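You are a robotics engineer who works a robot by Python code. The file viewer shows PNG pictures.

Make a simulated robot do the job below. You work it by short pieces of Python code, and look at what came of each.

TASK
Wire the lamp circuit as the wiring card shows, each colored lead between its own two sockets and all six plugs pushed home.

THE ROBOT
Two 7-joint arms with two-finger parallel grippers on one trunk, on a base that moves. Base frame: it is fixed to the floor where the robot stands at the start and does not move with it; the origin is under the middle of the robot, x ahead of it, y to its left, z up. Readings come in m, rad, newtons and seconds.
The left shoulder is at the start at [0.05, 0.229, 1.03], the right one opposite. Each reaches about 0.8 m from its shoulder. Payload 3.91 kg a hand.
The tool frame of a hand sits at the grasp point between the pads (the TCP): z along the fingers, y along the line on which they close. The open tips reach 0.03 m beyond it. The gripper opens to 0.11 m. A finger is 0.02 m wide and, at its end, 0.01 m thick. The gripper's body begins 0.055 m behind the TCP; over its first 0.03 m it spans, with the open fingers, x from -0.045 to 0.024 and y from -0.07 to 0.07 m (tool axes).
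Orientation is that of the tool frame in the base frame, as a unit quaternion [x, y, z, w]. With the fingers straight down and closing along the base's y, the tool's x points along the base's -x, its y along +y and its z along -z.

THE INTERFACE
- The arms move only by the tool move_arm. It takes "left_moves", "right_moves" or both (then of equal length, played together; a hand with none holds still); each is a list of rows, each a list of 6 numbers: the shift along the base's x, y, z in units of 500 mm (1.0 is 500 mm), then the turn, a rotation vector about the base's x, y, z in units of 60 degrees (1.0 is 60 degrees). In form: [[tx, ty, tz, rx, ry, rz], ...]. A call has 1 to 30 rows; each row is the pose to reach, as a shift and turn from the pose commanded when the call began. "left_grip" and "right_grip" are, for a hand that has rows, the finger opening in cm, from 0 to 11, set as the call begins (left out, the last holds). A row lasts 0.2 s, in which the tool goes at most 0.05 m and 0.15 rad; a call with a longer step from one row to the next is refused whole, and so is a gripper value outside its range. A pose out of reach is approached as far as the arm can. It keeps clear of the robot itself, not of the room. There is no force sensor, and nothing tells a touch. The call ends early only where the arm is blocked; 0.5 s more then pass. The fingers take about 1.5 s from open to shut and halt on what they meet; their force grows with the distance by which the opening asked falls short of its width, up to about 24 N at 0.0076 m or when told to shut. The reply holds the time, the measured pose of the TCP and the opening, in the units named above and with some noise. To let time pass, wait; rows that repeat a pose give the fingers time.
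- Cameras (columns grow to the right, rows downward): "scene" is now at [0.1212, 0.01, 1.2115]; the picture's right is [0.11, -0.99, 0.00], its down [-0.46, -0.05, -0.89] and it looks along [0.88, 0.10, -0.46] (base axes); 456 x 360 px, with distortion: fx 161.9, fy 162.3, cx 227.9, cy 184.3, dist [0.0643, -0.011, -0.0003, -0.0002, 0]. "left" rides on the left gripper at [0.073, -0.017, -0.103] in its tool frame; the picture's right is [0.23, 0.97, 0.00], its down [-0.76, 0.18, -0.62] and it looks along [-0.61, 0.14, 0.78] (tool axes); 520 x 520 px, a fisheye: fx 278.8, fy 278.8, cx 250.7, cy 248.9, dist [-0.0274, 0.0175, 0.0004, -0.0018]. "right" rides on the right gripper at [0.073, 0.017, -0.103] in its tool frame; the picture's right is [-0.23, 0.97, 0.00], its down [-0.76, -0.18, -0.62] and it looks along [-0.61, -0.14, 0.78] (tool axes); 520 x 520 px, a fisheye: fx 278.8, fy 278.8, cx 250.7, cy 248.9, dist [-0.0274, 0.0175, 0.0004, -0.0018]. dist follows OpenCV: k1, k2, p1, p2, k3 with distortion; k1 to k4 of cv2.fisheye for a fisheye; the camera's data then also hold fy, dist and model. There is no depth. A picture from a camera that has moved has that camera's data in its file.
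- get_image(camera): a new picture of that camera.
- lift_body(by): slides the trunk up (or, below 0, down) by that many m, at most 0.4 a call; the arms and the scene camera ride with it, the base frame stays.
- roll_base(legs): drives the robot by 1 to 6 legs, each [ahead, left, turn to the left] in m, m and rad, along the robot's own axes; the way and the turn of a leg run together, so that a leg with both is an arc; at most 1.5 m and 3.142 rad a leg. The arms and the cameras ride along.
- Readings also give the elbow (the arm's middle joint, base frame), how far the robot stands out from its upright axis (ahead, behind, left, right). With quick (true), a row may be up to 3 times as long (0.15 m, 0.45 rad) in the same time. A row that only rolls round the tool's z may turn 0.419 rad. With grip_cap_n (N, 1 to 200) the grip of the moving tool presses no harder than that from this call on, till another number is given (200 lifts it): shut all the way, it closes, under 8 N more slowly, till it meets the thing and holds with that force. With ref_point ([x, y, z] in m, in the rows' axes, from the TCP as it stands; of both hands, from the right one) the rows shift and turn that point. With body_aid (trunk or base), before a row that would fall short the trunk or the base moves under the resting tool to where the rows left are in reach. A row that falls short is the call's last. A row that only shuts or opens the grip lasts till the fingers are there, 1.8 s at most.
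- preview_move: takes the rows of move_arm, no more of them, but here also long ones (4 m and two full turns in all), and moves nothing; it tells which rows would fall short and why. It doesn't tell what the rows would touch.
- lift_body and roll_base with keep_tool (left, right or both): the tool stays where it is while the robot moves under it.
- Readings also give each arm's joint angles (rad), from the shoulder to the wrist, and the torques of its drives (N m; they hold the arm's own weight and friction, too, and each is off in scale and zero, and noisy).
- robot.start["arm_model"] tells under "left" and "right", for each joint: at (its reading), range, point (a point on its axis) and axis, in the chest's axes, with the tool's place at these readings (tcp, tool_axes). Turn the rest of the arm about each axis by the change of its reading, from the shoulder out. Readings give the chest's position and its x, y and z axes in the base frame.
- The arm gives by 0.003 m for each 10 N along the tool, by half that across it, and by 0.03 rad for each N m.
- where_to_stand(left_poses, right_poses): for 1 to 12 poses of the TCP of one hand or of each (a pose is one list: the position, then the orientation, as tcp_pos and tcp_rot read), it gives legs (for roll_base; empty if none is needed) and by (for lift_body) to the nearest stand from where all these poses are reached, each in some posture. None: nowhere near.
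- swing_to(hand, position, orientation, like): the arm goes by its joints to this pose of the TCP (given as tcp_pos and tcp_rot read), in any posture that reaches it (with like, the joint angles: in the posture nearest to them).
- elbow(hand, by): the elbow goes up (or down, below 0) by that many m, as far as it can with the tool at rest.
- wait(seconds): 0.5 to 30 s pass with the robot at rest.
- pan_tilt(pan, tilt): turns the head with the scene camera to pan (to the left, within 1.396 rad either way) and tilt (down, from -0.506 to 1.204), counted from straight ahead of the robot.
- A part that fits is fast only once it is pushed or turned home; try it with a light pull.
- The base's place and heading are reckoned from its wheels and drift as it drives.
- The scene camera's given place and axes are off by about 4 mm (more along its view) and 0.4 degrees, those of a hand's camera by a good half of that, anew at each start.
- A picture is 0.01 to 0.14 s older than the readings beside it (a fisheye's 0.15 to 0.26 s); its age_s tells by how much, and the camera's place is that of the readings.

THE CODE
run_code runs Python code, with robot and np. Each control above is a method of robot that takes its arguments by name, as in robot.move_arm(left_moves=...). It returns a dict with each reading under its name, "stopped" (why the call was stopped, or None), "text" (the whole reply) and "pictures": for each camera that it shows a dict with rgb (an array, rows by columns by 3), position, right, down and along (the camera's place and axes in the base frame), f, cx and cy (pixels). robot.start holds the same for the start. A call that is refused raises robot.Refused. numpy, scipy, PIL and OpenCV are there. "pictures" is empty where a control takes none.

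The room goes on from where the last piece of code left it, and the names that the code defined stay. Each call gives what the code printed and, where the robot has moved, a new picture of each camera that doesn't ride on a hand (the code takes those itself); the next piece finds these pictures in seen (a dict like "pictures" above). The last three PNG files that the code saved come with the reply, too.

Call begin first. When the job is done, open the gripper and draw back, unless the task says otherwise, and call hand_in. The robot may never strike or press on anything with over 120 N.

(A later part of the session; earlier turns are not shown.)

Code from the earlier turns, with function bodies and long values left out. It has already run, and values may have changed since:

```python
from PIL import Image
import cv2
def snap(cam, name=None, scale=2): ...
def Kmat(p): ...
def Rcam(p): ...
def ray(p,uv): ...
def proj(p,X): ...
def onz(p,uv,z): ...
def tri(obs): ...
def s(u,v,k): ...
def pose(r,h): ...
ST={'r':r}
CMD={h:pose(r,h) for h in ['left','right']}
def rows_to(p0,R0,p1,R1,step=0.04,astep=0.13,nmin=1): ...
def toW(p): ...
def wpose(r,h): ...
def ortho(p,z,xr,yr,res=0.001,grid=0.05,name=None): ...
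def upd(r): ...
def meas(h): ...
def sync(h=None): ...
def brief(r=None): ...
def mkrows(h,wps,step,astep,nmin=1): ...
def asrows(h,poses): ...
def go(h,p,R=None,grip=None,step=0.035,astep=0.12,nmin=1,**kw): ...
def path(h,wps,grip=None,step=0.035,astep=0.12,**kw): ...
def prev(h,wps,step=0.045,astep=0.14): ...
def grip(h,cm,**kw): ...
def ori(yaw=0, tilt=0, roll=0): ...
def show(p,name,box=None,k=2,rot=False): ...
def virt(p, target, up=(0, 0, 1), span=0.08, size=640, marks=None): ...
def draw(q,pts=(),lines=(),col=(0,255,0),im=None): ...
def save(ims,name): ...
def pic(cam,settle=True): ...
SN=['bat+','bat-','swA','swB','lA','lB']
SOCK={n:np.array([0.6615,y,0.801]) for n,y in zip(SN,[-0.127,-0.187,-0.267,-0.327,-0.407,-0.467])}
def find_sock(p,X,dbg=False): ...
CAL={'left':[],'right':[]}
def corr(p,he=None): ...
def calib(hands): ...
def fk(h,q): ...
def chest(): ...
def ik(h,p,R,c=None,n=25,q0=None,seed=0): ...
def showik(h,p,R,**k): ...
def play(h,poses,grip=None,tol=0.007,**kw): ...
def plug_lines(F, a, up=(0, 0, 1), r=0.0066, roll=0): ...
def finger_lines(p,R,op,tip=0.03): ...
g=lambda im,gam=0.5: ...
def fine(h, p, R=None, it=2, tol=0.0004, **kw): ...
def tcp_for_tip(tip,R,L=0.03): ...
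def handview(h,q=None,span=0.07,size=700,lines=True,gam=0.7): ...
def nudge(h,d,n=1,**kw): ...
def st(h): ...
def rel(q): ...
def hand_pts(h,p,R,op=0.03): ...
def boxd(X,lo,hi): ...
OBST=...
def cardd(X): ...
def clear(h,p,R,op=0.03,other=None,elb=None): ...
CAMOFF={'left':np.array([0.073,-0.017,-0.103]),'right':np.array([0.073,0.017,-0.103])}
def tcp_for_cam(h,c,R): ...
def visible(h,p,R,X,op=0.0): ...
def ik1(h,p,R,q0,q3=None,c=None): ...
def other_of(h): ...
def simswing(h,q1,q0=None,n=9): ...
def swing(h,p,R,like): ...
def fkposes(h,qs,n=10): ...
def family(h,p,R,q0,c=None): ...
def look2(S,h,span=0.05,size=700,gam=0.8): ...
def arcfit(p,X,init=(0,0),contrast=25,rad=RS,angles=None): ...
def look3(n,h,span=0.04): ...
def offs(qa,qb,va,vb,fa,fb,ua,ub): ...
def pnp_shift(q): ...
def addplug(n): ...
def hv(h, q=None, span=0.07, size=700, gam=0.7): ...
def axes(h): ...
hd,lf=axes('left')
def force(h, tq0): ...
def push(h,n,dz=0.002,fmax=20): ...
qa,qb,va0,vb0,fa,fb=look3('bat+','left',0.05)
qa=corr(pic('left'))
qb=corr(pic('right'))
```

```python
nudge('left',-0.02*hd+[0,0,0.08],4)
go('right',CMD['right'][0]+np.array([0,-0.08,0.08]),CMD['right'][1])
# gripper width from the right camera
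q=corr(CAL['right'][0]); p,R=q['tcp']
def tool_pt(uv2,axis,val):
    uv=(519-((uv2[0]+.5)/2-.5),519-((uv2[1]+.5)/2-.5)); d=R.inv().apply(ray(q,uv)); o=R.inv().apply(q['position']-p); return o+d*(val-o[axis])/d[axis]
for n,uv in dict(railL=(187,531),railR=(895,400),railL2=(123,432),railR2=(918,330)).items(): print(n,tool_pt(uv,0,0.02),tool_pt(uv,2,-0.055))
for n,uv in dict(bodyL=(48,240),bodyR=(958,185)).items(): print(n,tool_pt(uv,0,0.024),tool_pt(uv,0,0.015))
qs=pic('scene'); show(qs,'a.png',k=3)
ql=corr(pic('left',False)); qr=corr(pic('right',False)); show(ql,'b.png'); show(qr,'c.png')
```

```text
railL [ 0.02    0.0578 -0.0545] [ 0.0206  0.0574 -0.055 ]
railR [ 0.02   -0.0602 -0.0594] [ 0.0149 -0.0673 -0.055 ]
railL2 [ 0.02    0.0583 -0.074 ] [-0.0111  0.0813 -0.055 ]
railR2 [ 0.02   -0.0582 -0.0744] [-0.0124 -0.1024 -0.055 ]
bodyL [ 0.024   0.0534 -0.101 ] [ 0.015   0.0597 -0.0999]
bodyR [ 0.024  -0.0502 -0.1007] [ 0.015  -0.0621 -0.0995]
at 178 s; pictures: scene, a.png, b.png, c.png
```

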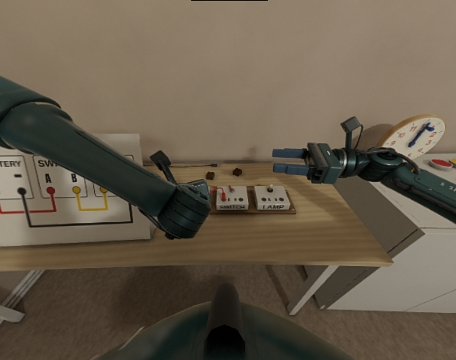

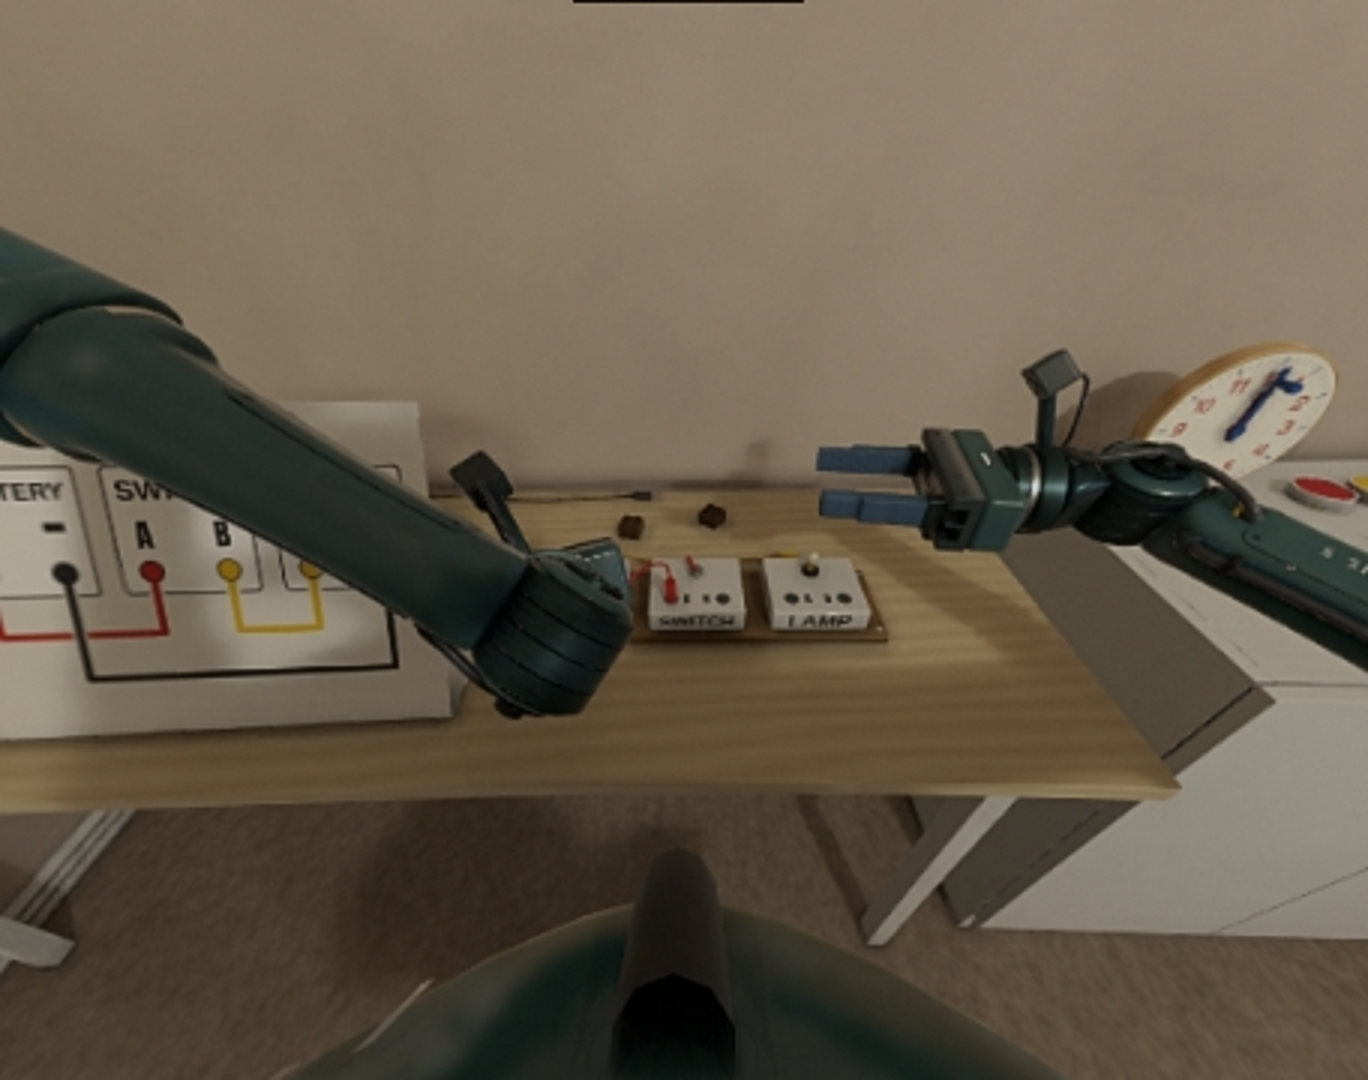

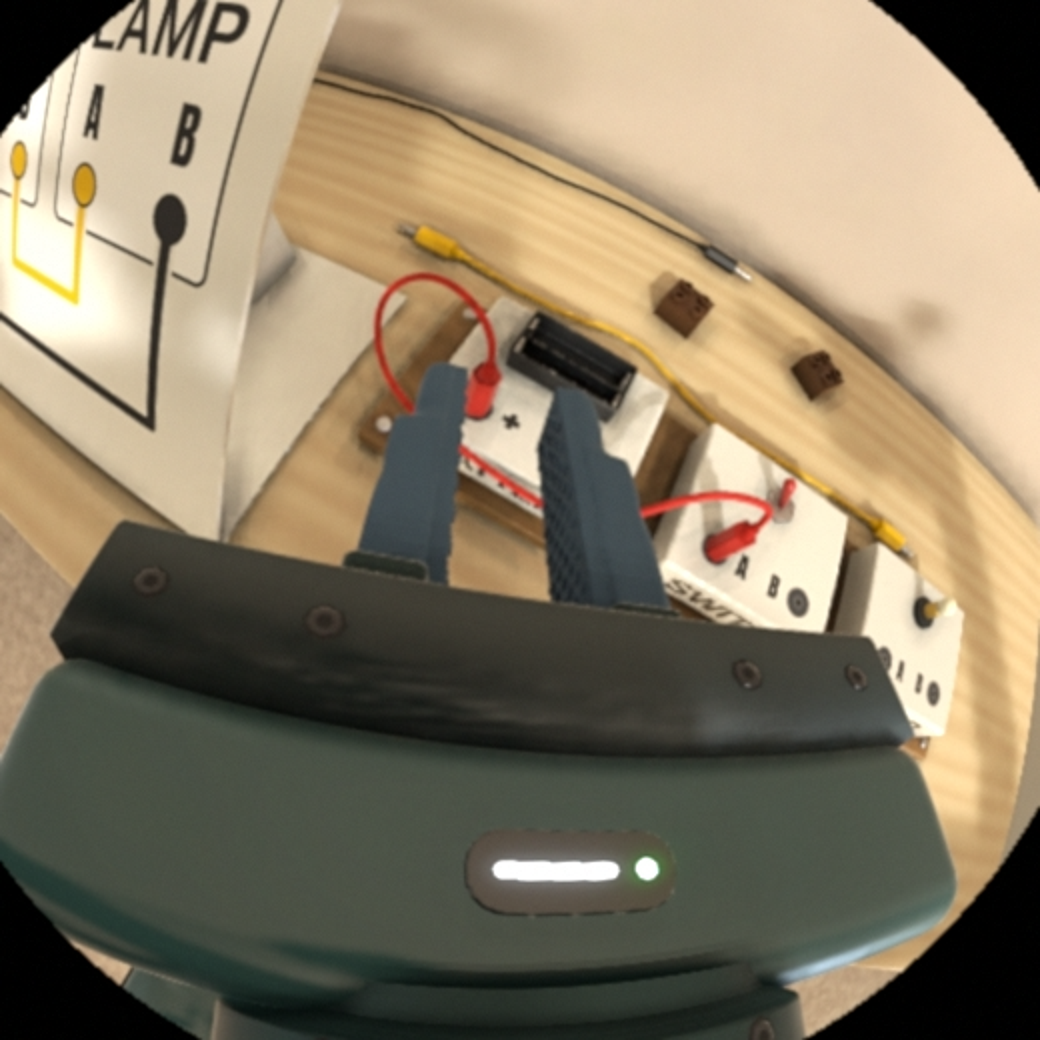

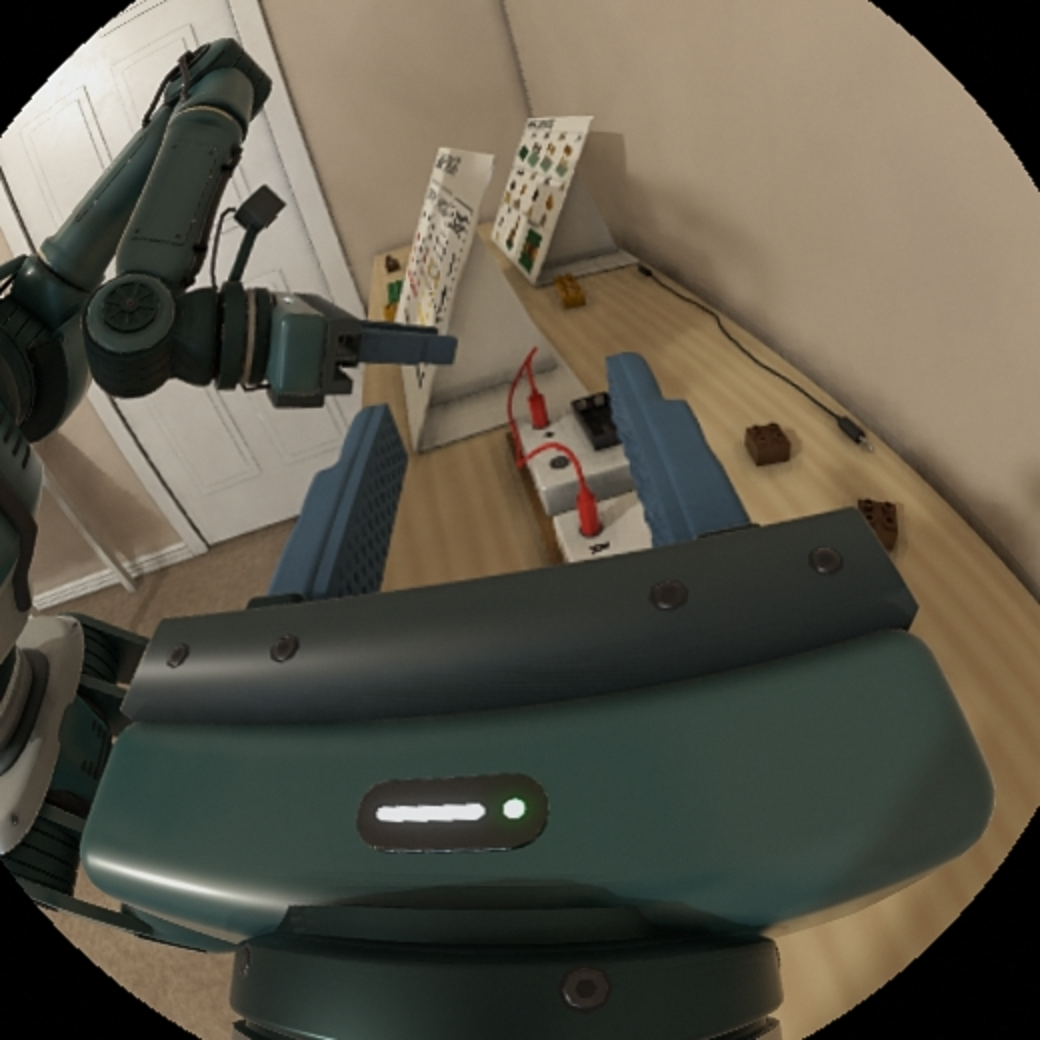

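```python
print('shadow',tri([(qs,s(759,449,3)),(ql,s(928,320,2))]))
p0=toW(robot.start['pictures']['scene'])
for uv in [(300,880),(450,850),(620,815),(800,780),(880,768)]: print('baseboard foot',onz(p0,s(*uv,3),0.0))
for uv in [(400,97),(600,190),(800,290),(950,410)]: print('rear edge',onz(ql,s(*uv,2),0.759))
for uv in [(700,295),(800,380),(900,455),(1000,560)]: print('rear edge',onz(qr,s(*uv,2),0.759))
print('black plug',tri([(ql,s(722,260,2)),(qr,s(851,430,2)),(qs,s(642,496,3))]))
print('corner dir',ray(qr,s(515,60,2)),qr['position'])
im=Image.fromarray(p0['rgb']).crop((0,230,340,360)).resize((1360,520),Image.BICUBIC); im.save('a.png')
```

```text
shadow (array([ 0.9627, -0.3969,  0.8328]), [array([-0. , -0.2]), array([-0.2,  0.5])])
baseboard foot [1.0035 0.6756 0.    ]
baseboard foot [0.9884 0.3581 0.    ]
baseboard foot [ 0.9765 -0.0556  0.    ]
baseboard foot [ 0.9658 -0.5642  0.    ]
baseboard foot [ 0.9535 -0.8073  0.    ]
rear edge [0.9512 0.1255 0.759 ]
rear edge [ 0.9409 -0.0937  0.759 ]
rear edge [ 0.9804 -0.2962  0.759 ]
rear edge [ 0.9957 -0.5157  0.759 ]
rear edge [0.9561 0.1473 0.759 ]
rear edge [ 0.9426 -0.1123  0.759 ]
rear edge [ 0.9585 -0.2595  0.759 ]
rear edge [ 0.9576 -0.3984  0.759 ]
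black plug (array([ 0.9323, -0.2123,  0.7642]), [array([-1.4,  0.2]), array([-0.2, -0.7]), array([ 0.6, -0.2])])
corner dir [0.2198 0.973  0.0704] [ 0.6092 -0.5299  1.0689]
at 178 s; pictures: a.png
```

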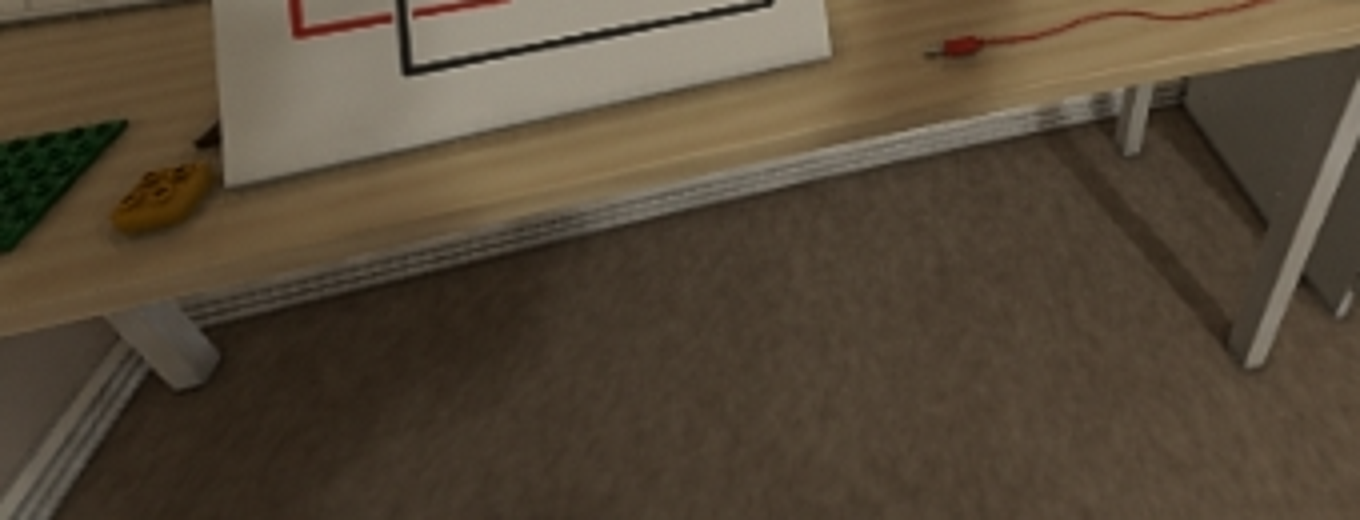

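```python
def safe(h,wp,op=0.03,margin=15,step=0.035,astep=0.12,grip=None,run=True,ignore=(),**kw):
    t=prev(h,wp); worst={}
    for p,R in mkrows(h,wp,0.02,0.15):
        for k,v in clear(h,p,R,op,other_of(h)).items(): worst[k]=min(worst.get(k,999),v)
    worst=dict(sorted(worst.items(),key=lambda kv:kv[1])[:4]); print(h,t,worst)
    if 'every' not in t or min([v for k,v in worst.items() if k not in ignore]+[999])<margin: print('NOT RUN'); return False
    return path(h,wp,grip=grip,step=step,astep=astep,**kw) if run else True
OBST['red']=((0.625,-0.27,0.7),(0.68,-0.07,0.885))
safe('left',[((0.55,-0.16,1.05),CMD['left'][1]),((0.54,-0.02,1.14),ori(180-10,-50))])
Rg=ori(-90,30)
safe('right',[((0.62,-0.50,0.98),ori(-125,-45)),((0.64,-0.47,0.97),ori(-105,0)),((0.65,-0.42,0.94),Rg)],grip=3.0)
brief()
```

```text
left every row is in reach {'red': 44, 'card': 87, 'plug bat+': 87, 'plug swA': 116}
right every row is in reach {'bulb': 76, 'red': 87, 'mods': 107, 'plug swA': 111}
left p [ 0.5385 -0.0202  1.1401] z [ 0.7573 -0.1377 -0.6384] x [ 0.6292 -0.1077  0.7697] op 0.0217 elb [0.2598 0.2396 1.1258] q [2.524, 1.283, -1.696, 2.243, -1.501, 1.405, 0.841] err [-1.5 -0.2  0.1] [-0.006 -0.005 -0.001]
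right p [ 0.6476 -0.4208  0.9415] z [-0.0025 -0.5013 -0.8652] x [ 0.0007  0.8652 -0.5013] op 0.0297 elb [ 0.4817 -0.5654  1.1598] q [1.983, 0.25, -1.969, 1.403, -1.391, 1.827, -0.548] err [-2.4 -0.8  1.5] [-0.002  0.002 -0.002]
chest [ 0.1482 -0.282   1.0421] t 185.1 stopped None
at 185 s; pictures: scene
```

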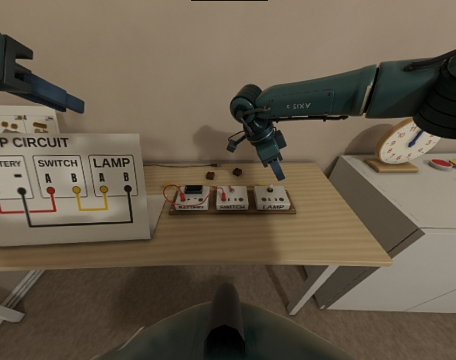

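```python
def resync():
    for h in ('left','right'):
        q=pic(h,settle=(h=='left')); p,R=meas(h); p2=q['position']-R.apply(CAMOFF[h]); CMD[h]=((p+p2)/2,R)
def roll(a,l=0,t=0):
    r=upd(robot.roll_base(legs=[[a,l,t]])); print('roll',r['stopped'],r['robot x, y, heading']); resync()
def lift(by,**kw):
    r=upd(robot.lift_body(by=by,**kw)); print('lift',r['stopped'],r['chest position'][2],r['trunk travel left (down, up)']); resync()
roll(0.10); brief()
safe('right',[(tcp_for_tip((0.776,-0.42,0.83),Rg),Rg)])
q=corr(pic('right')); show(q,'a.png',rot=True)
ortho(q,0.765,(0.72,0.81),(-0.48,-0.36),0.00012,0.01,'b.png');
for n in SN:
    f=find_sock(q,SOCK[n])
    if f and f['score']>0.85: print(n,(f['X']-SOCK[n])*1000,f['score'])
```

```text
roll None [0.325, -0.1826, 0.333]
left p [ 0.6397 -0.0206  1.141 ] z [ 0.7575 -0.136  -0.6385] x [ 0.6299 -0.1042  0.7696] op 0.0217 elb [0.3627 0.2392 1.1285] q [2.524, 1.283, -1.696, 2.243, -1.501, 1.405, 0.841] err [-1.  -0.4 -0. ] [0. 0. 0.]
right p [ 0.7511 -0.4198  0.9417] z [ 0.001  -0.499  -0.8666] x [ 0.0005  0.8666 -0.499 ] op 0.0297 elb [ 0.579  -0.5674  1.1551] q [1.981, 0.251, -1.967, 1.403, -1.391, 1.826, -0.548] err [ 0.3  0.2 -0.2] [0. 0. 0.]
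chest [ 0.2488 -0.2816  1.0409] t 187.0 stopped None
right every row is in reach {'bulb': 31, 'mods': 31, 'board': 54, 'table': 67}
lA [-0.0137  0.4394  0.    ] 0.9522954225540161
lB [-0.44    0.3888  0.    ] 0.9427188634872437
at 188 s; pictures: scene, a.png, b.png
```

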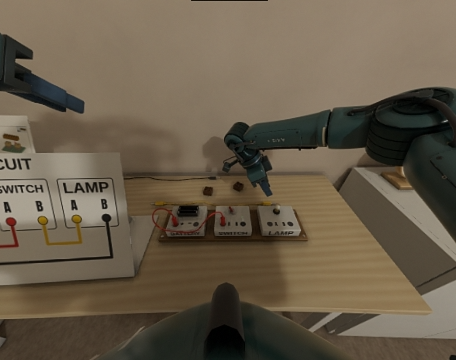

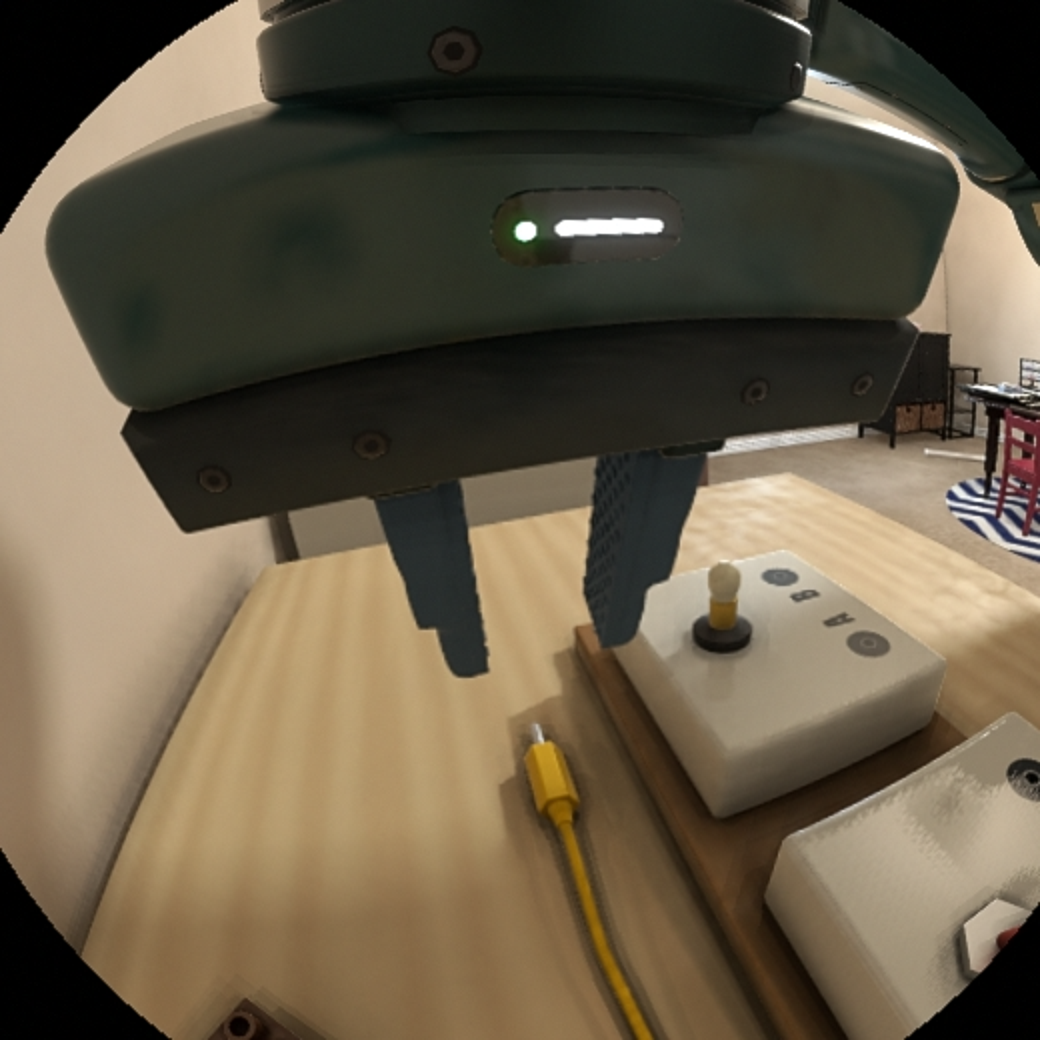

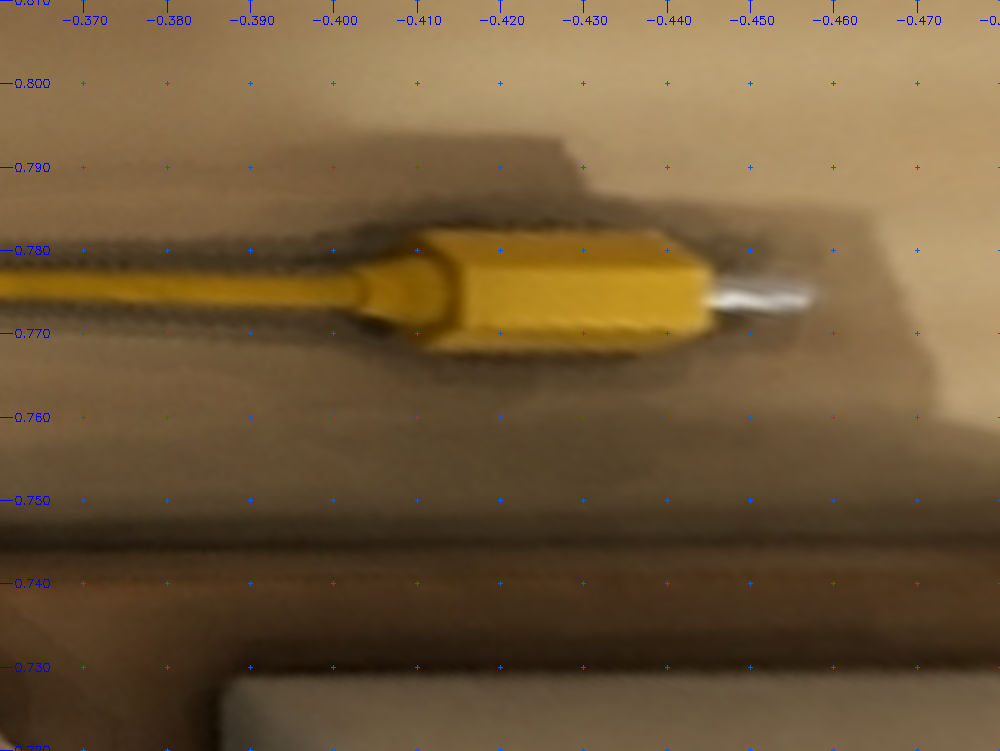

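```python
tip=np.array([0.7752,-0.4205,0.7655])
print(clear('right',tcp_for_tip(tip,Rg),Rg,0.025))
go('right',tcp_for_tip(tip+[0,0,0.02],Rg),Rg,step=0.012,grip=2.5); st('right')
q,v0=hv('right')
go('right',tcp_for_tip(tip+[0,0,0.003],Rg),Rg,step=0.006); st('right')
q,v=hv('right')
save([v0['rgb'],v['rgb']],'a.png')
ortho(q,0.765,(0.74,0.81),(-0.48,-0.38),0.00014,0.01,'b.png');
```

```text
{'table': 2, 'board': 4, 'mods': 13, 'bulb': 23}
right meas [ 773.8 -404.5  810.2] err [-1.4  1.  -1.3] [ 0.001 -0.001  0.   ] op 0.0251 tq [14.33, 0.77, 5.27, -1.86, -0.22, 0.23, 0.06]
right meas [ 774.  -402.9  794.7] err [-1.2  2.6  0.2] [-0.     0.001 -0.   ] op 0.0251 tq [14.08, -0.01, 5.27, -2.39, -0.19, 0.27, 0.0]
at 192 s; pictures: scene, a.png, b.png
```

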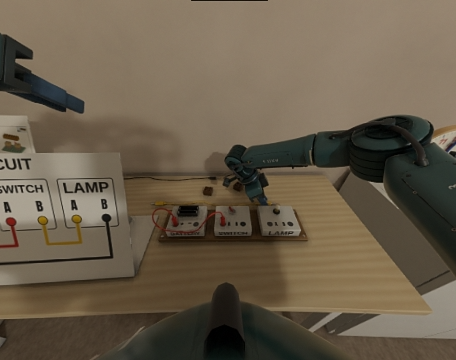

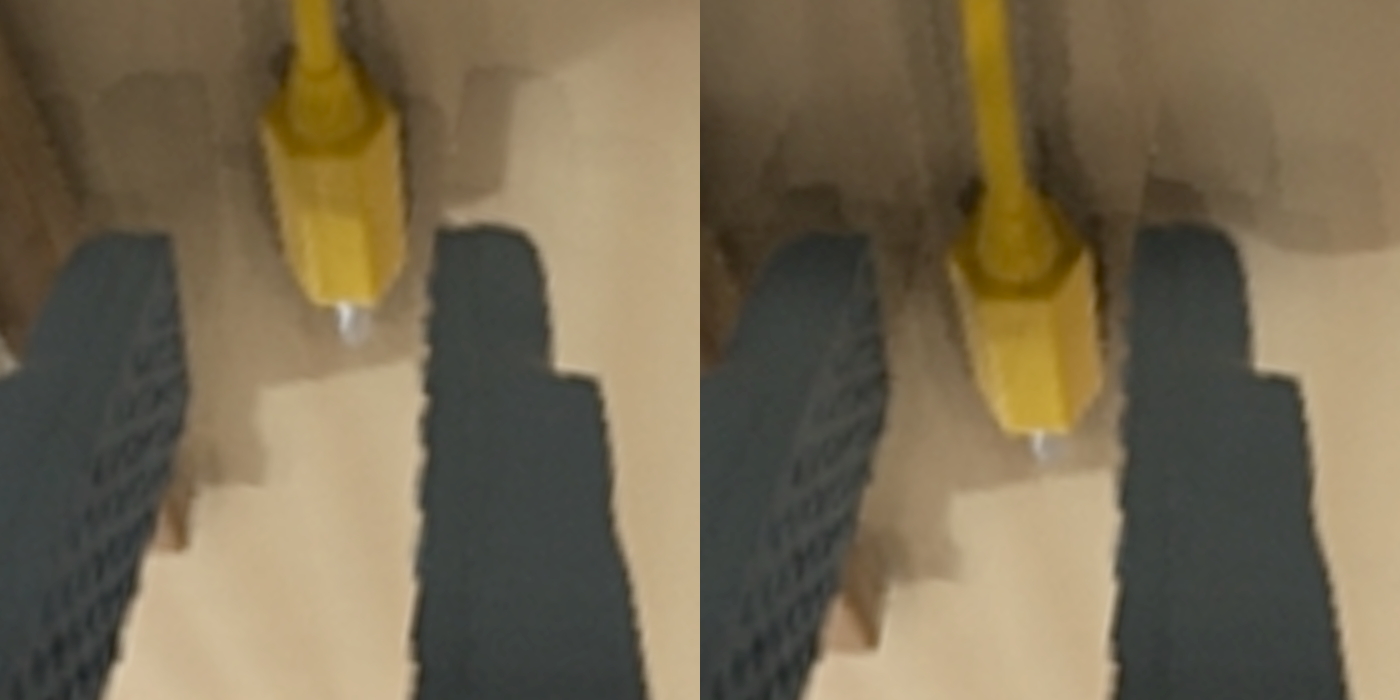

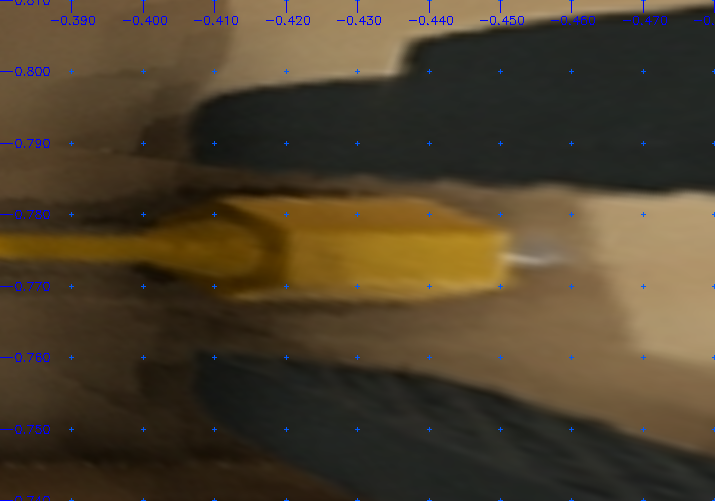

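```python
nudge('right',(0.0012,-0.006,-0.003),3); st('right')
q,v0=hv('right')
grip('right',0); st('right')
q,v1=hv('right')
nudge('right',(0.0,0,0.04),3); st('right')
q,v2=hv('right')
save([v['rgb'][:,120:580] for v in (v0,v1,v2)],'a.png')
```

```text
right meas [ 776.6 -410.9  791. ] err [ 0.2  0.6 -0.5] [ 0.001 -0.002 -0.003] op 0.0251 tq [14.08, 0.8, 5.15, -1.82, -0.22, 0.25, -0.01]
right meas [ 776.5 -410.7  791. ] err [ 0.1  0.8 -0.5] [ 0.001 -0.001  0.   ] op 0.0127 tq [14.39, 0.47, 5.25, -2.07, -0.16, 0.31, 0.02]
right meas [ 776.3 -411.4  831.3] err [-0.1  0.1 -0.2] [ 0.001 -0.001  0.002] op 0.0127 tq [14.78, 0.97, 5.39, -1.97, -0.16, 0.4, 0.0]
at 196 s; pictures: scene, a.png
```

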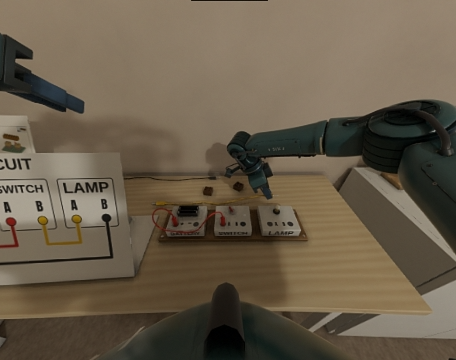

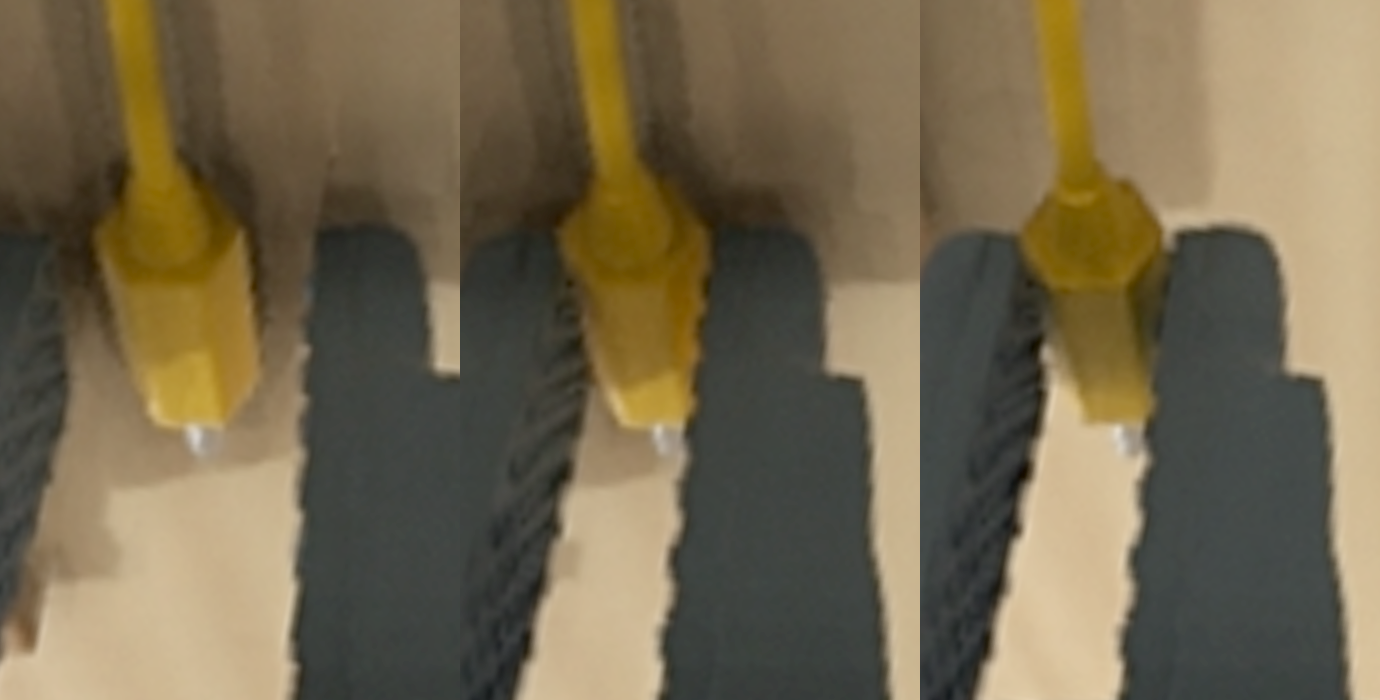

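```python
Ri=ori(-135,-60); Ra=ori(-100,0)
safe('right',[(tcp_for_tip((0.778,-0.41,0.90),ori(-90,22)),ori(-90,22)),(tcp_for_tip((0.778,-0.37,0.95),Ra),Ra),(tcp_for_tip((0.775,-0.33,1.0),Ri),Ri)],step=0.02,op=0.014)
brief()
q=corr(pic('right')); show(q,'a.png'); show(pic('scene',False),'b.png',k=3)
```

```text
right every row is in reach {'mods': 34, 'bulb': 40, 'board': 51, 'table': 61}
left p [ 0.6398 -0.0206  1.141 ] z [ 0.7575 -0.136  -0.6385] x [ 0.6299 -0.1042  0.7696] op 0.0217 elb [0.3606 0.2394 1.125 ] q [2.525, 1.281, -1.696, 2.239, -1.499, 1.407, 0.84] err [-0.9 -0.5 -0. ] [0. 0. 0.]
right p [ 0.757  -0.348   1.0142] z [ 0.6106  0.6152 -0.4988] x [0.3537 0.3517 0.8667] op 0.0127 elb [ 0.5074 -0.7332  1.0939] q [1.833, 0.873, -1.646, 2.054, -1.927, 0.67, 0.667] err [ 0.4  0.4 -0.8] [0.003 0.001 0.002]
chest [ 0.2495 -0.2834  1.0411] t 200.0 stopped None
at 201 s; pictures: scene, a.png, b.png
```

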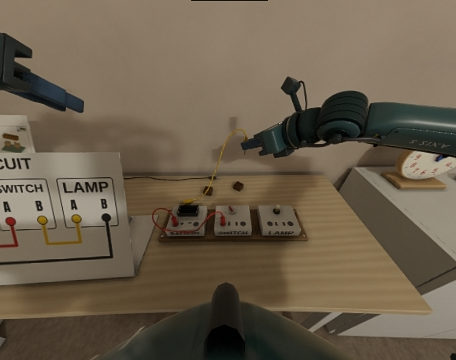

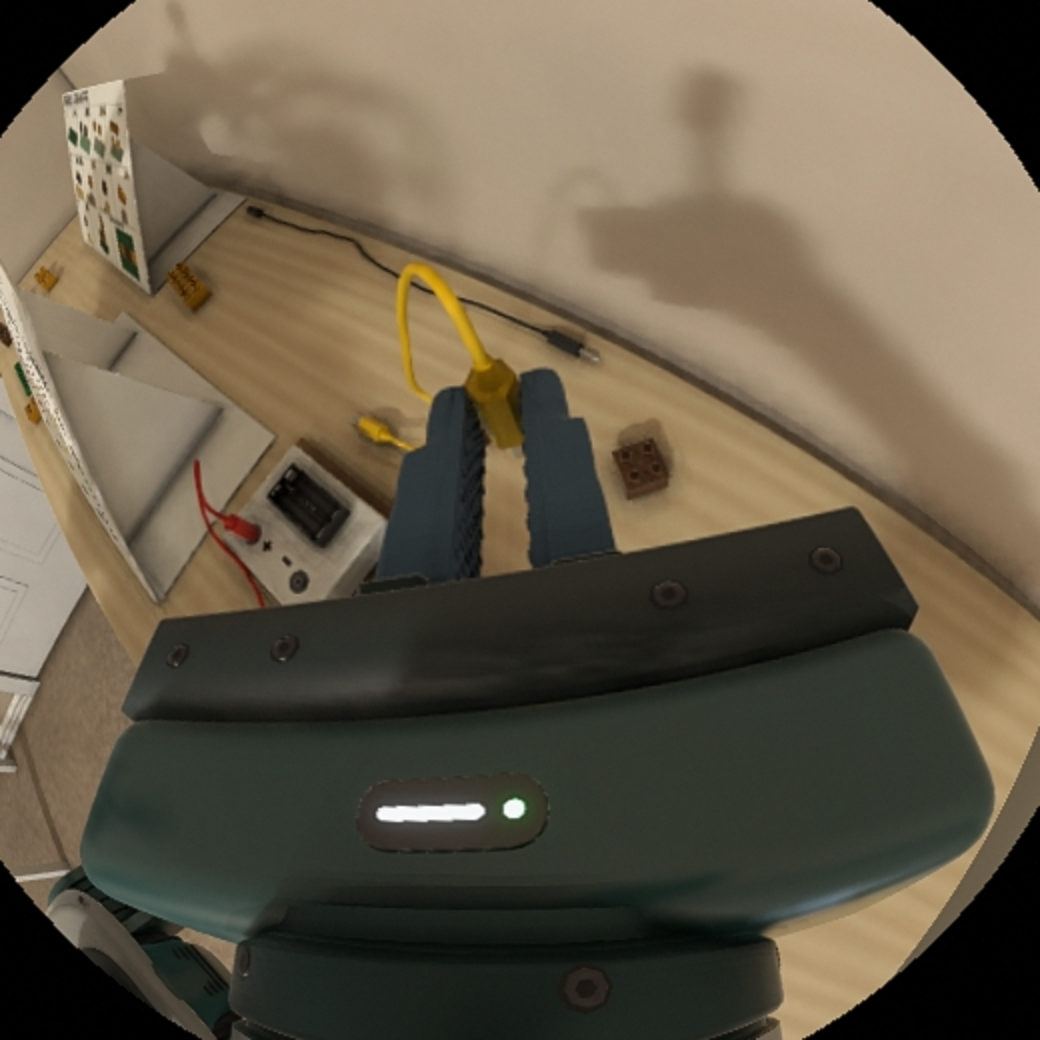

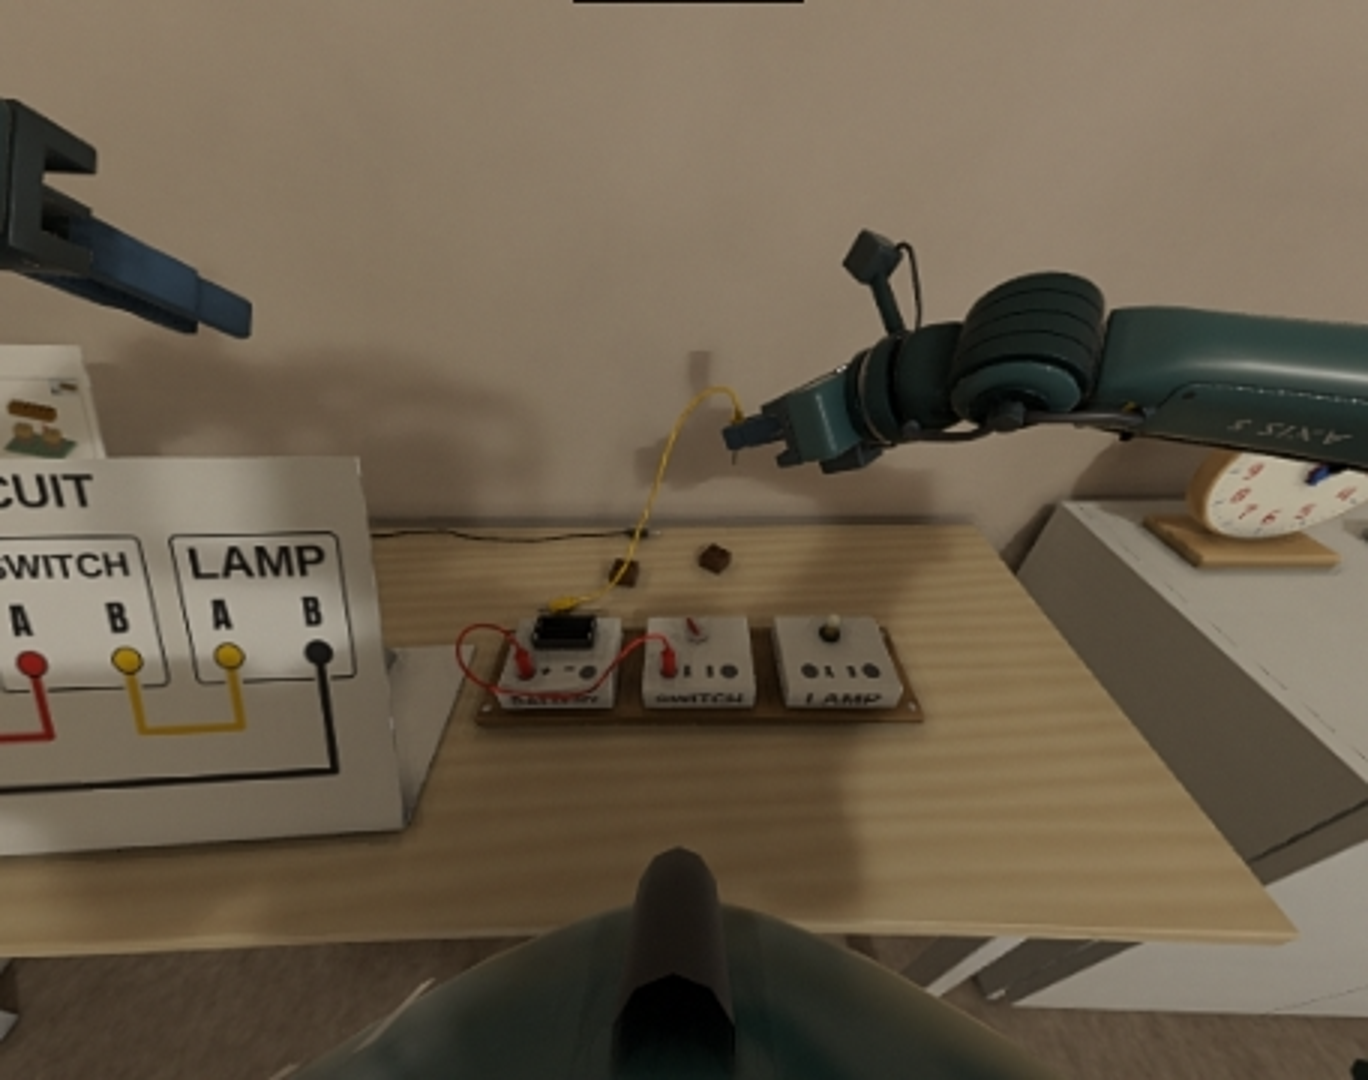

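```python
safe('right',[(tcp_for_tip((0.76,-0.30,1.04),Ri),Ri),(tcp_for_tip((0.76,-0.30,1.12),Ri),Ri)],step=0.008,op=0.014)
show(pic('scene'),'a.png',k=2)
lift(0.12)
upd(robot.wait(seconds=2)); brief()
show(pic('scene',False),'b.png',k=3)
```

```text
right every row is in reach {'red': 149, 'plug swA': 175, 'toggle': 179, 'wall': 182}
lift None 1.1594 [-0.382, 0.121]
left p [ 0.642  -0.0203  1.2602] z [ 0.7585 -0.1372 -0.637 ] x [ 0.6282 -0.1057  0.7708] op 0.0217 elb [0.3605 0.2415 1.2464] q [2.524, 1.278, -1.693, 2.236, -1.497, 1.408, 0.84] err [ 0.4  0.2 -0.2] [0. 0. 0.]
right p [ 0.7421 -0.3181  1.2538] z [ 0.6105  0.6158 -0.498 ] x [0.3525 0.3518 0.8672] op 0.0127 elb [ 0.5126 -0.7035  1.274 ] q [2.065, 0.737, -1.529, 1.911, -1.613, 0.859, 0.597] err [ 0.5 -0.4 -1.3] [0. 0. 0.]
chest [ 0.2499 -0.2827  1.1595] t 210.3 stopped None
at 210 s; pictures: scene, a.png, b.png
```

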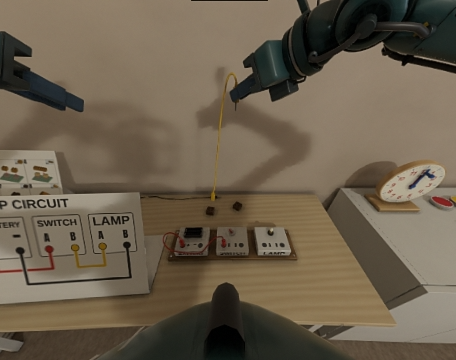

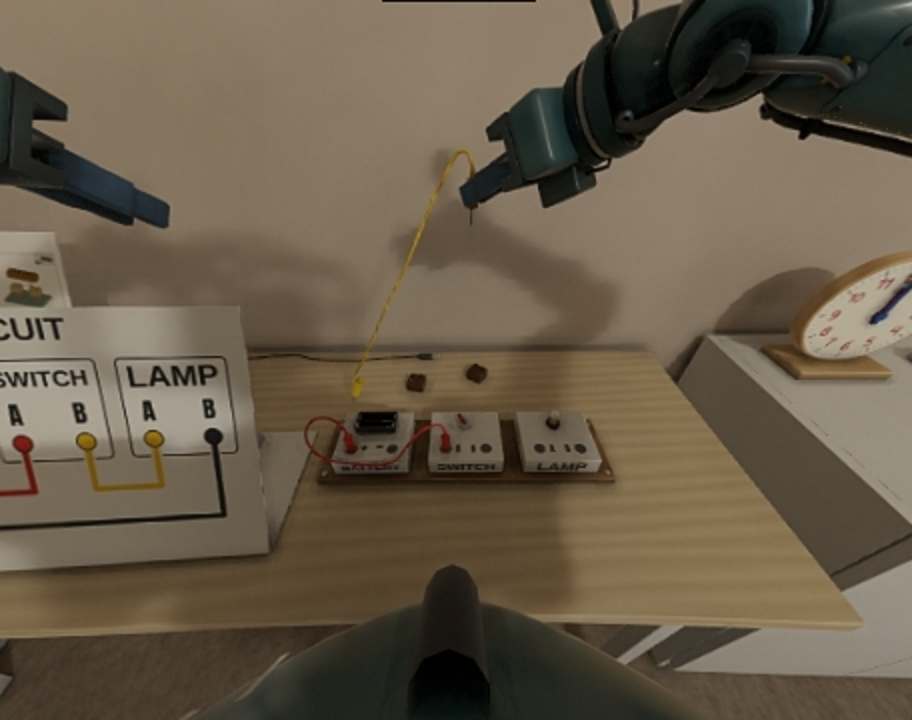

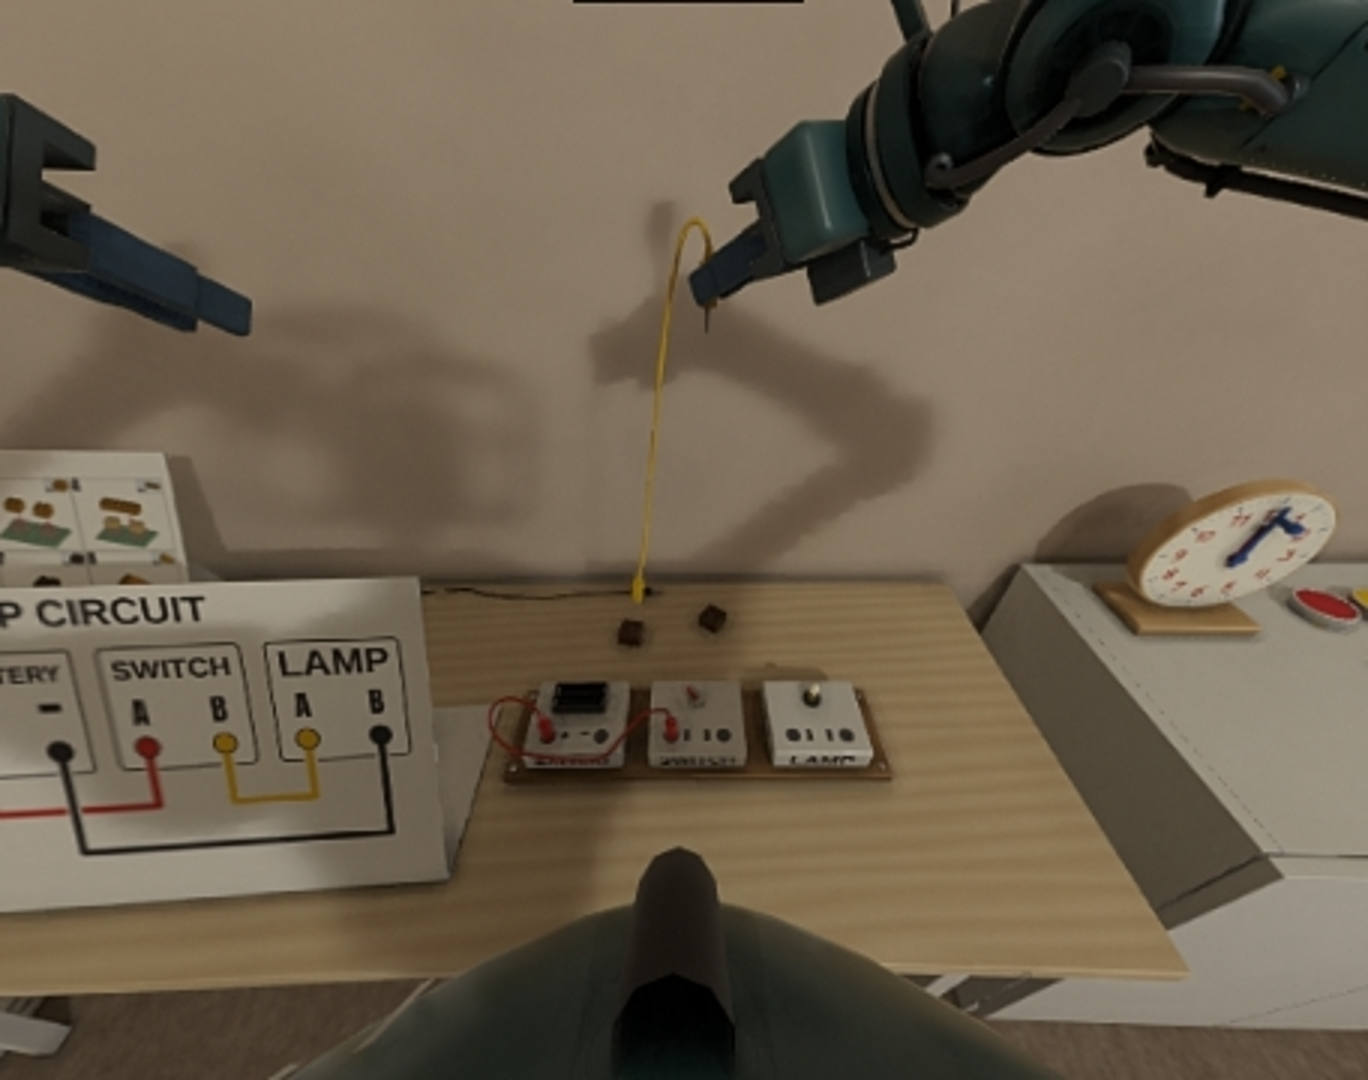

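```python
upd(robot.wait(seconds=8))
ims=[]
for i in range(4):
    qs=pic('scene'); ims.append(cv2.resize(qs['rgb'][150:260,170:270],None,fx=3,fy=3,interpolation=cv2.INTER_CUBIC))
ql=corr(pic('left',False)); qr=corr(pic('right',False))
save(ims,'a.png'); show(ql,'b.png'); show(qr,'c.png')
```

```text
at 223 s; pictures: scene, a.png, b.png, c.png
```

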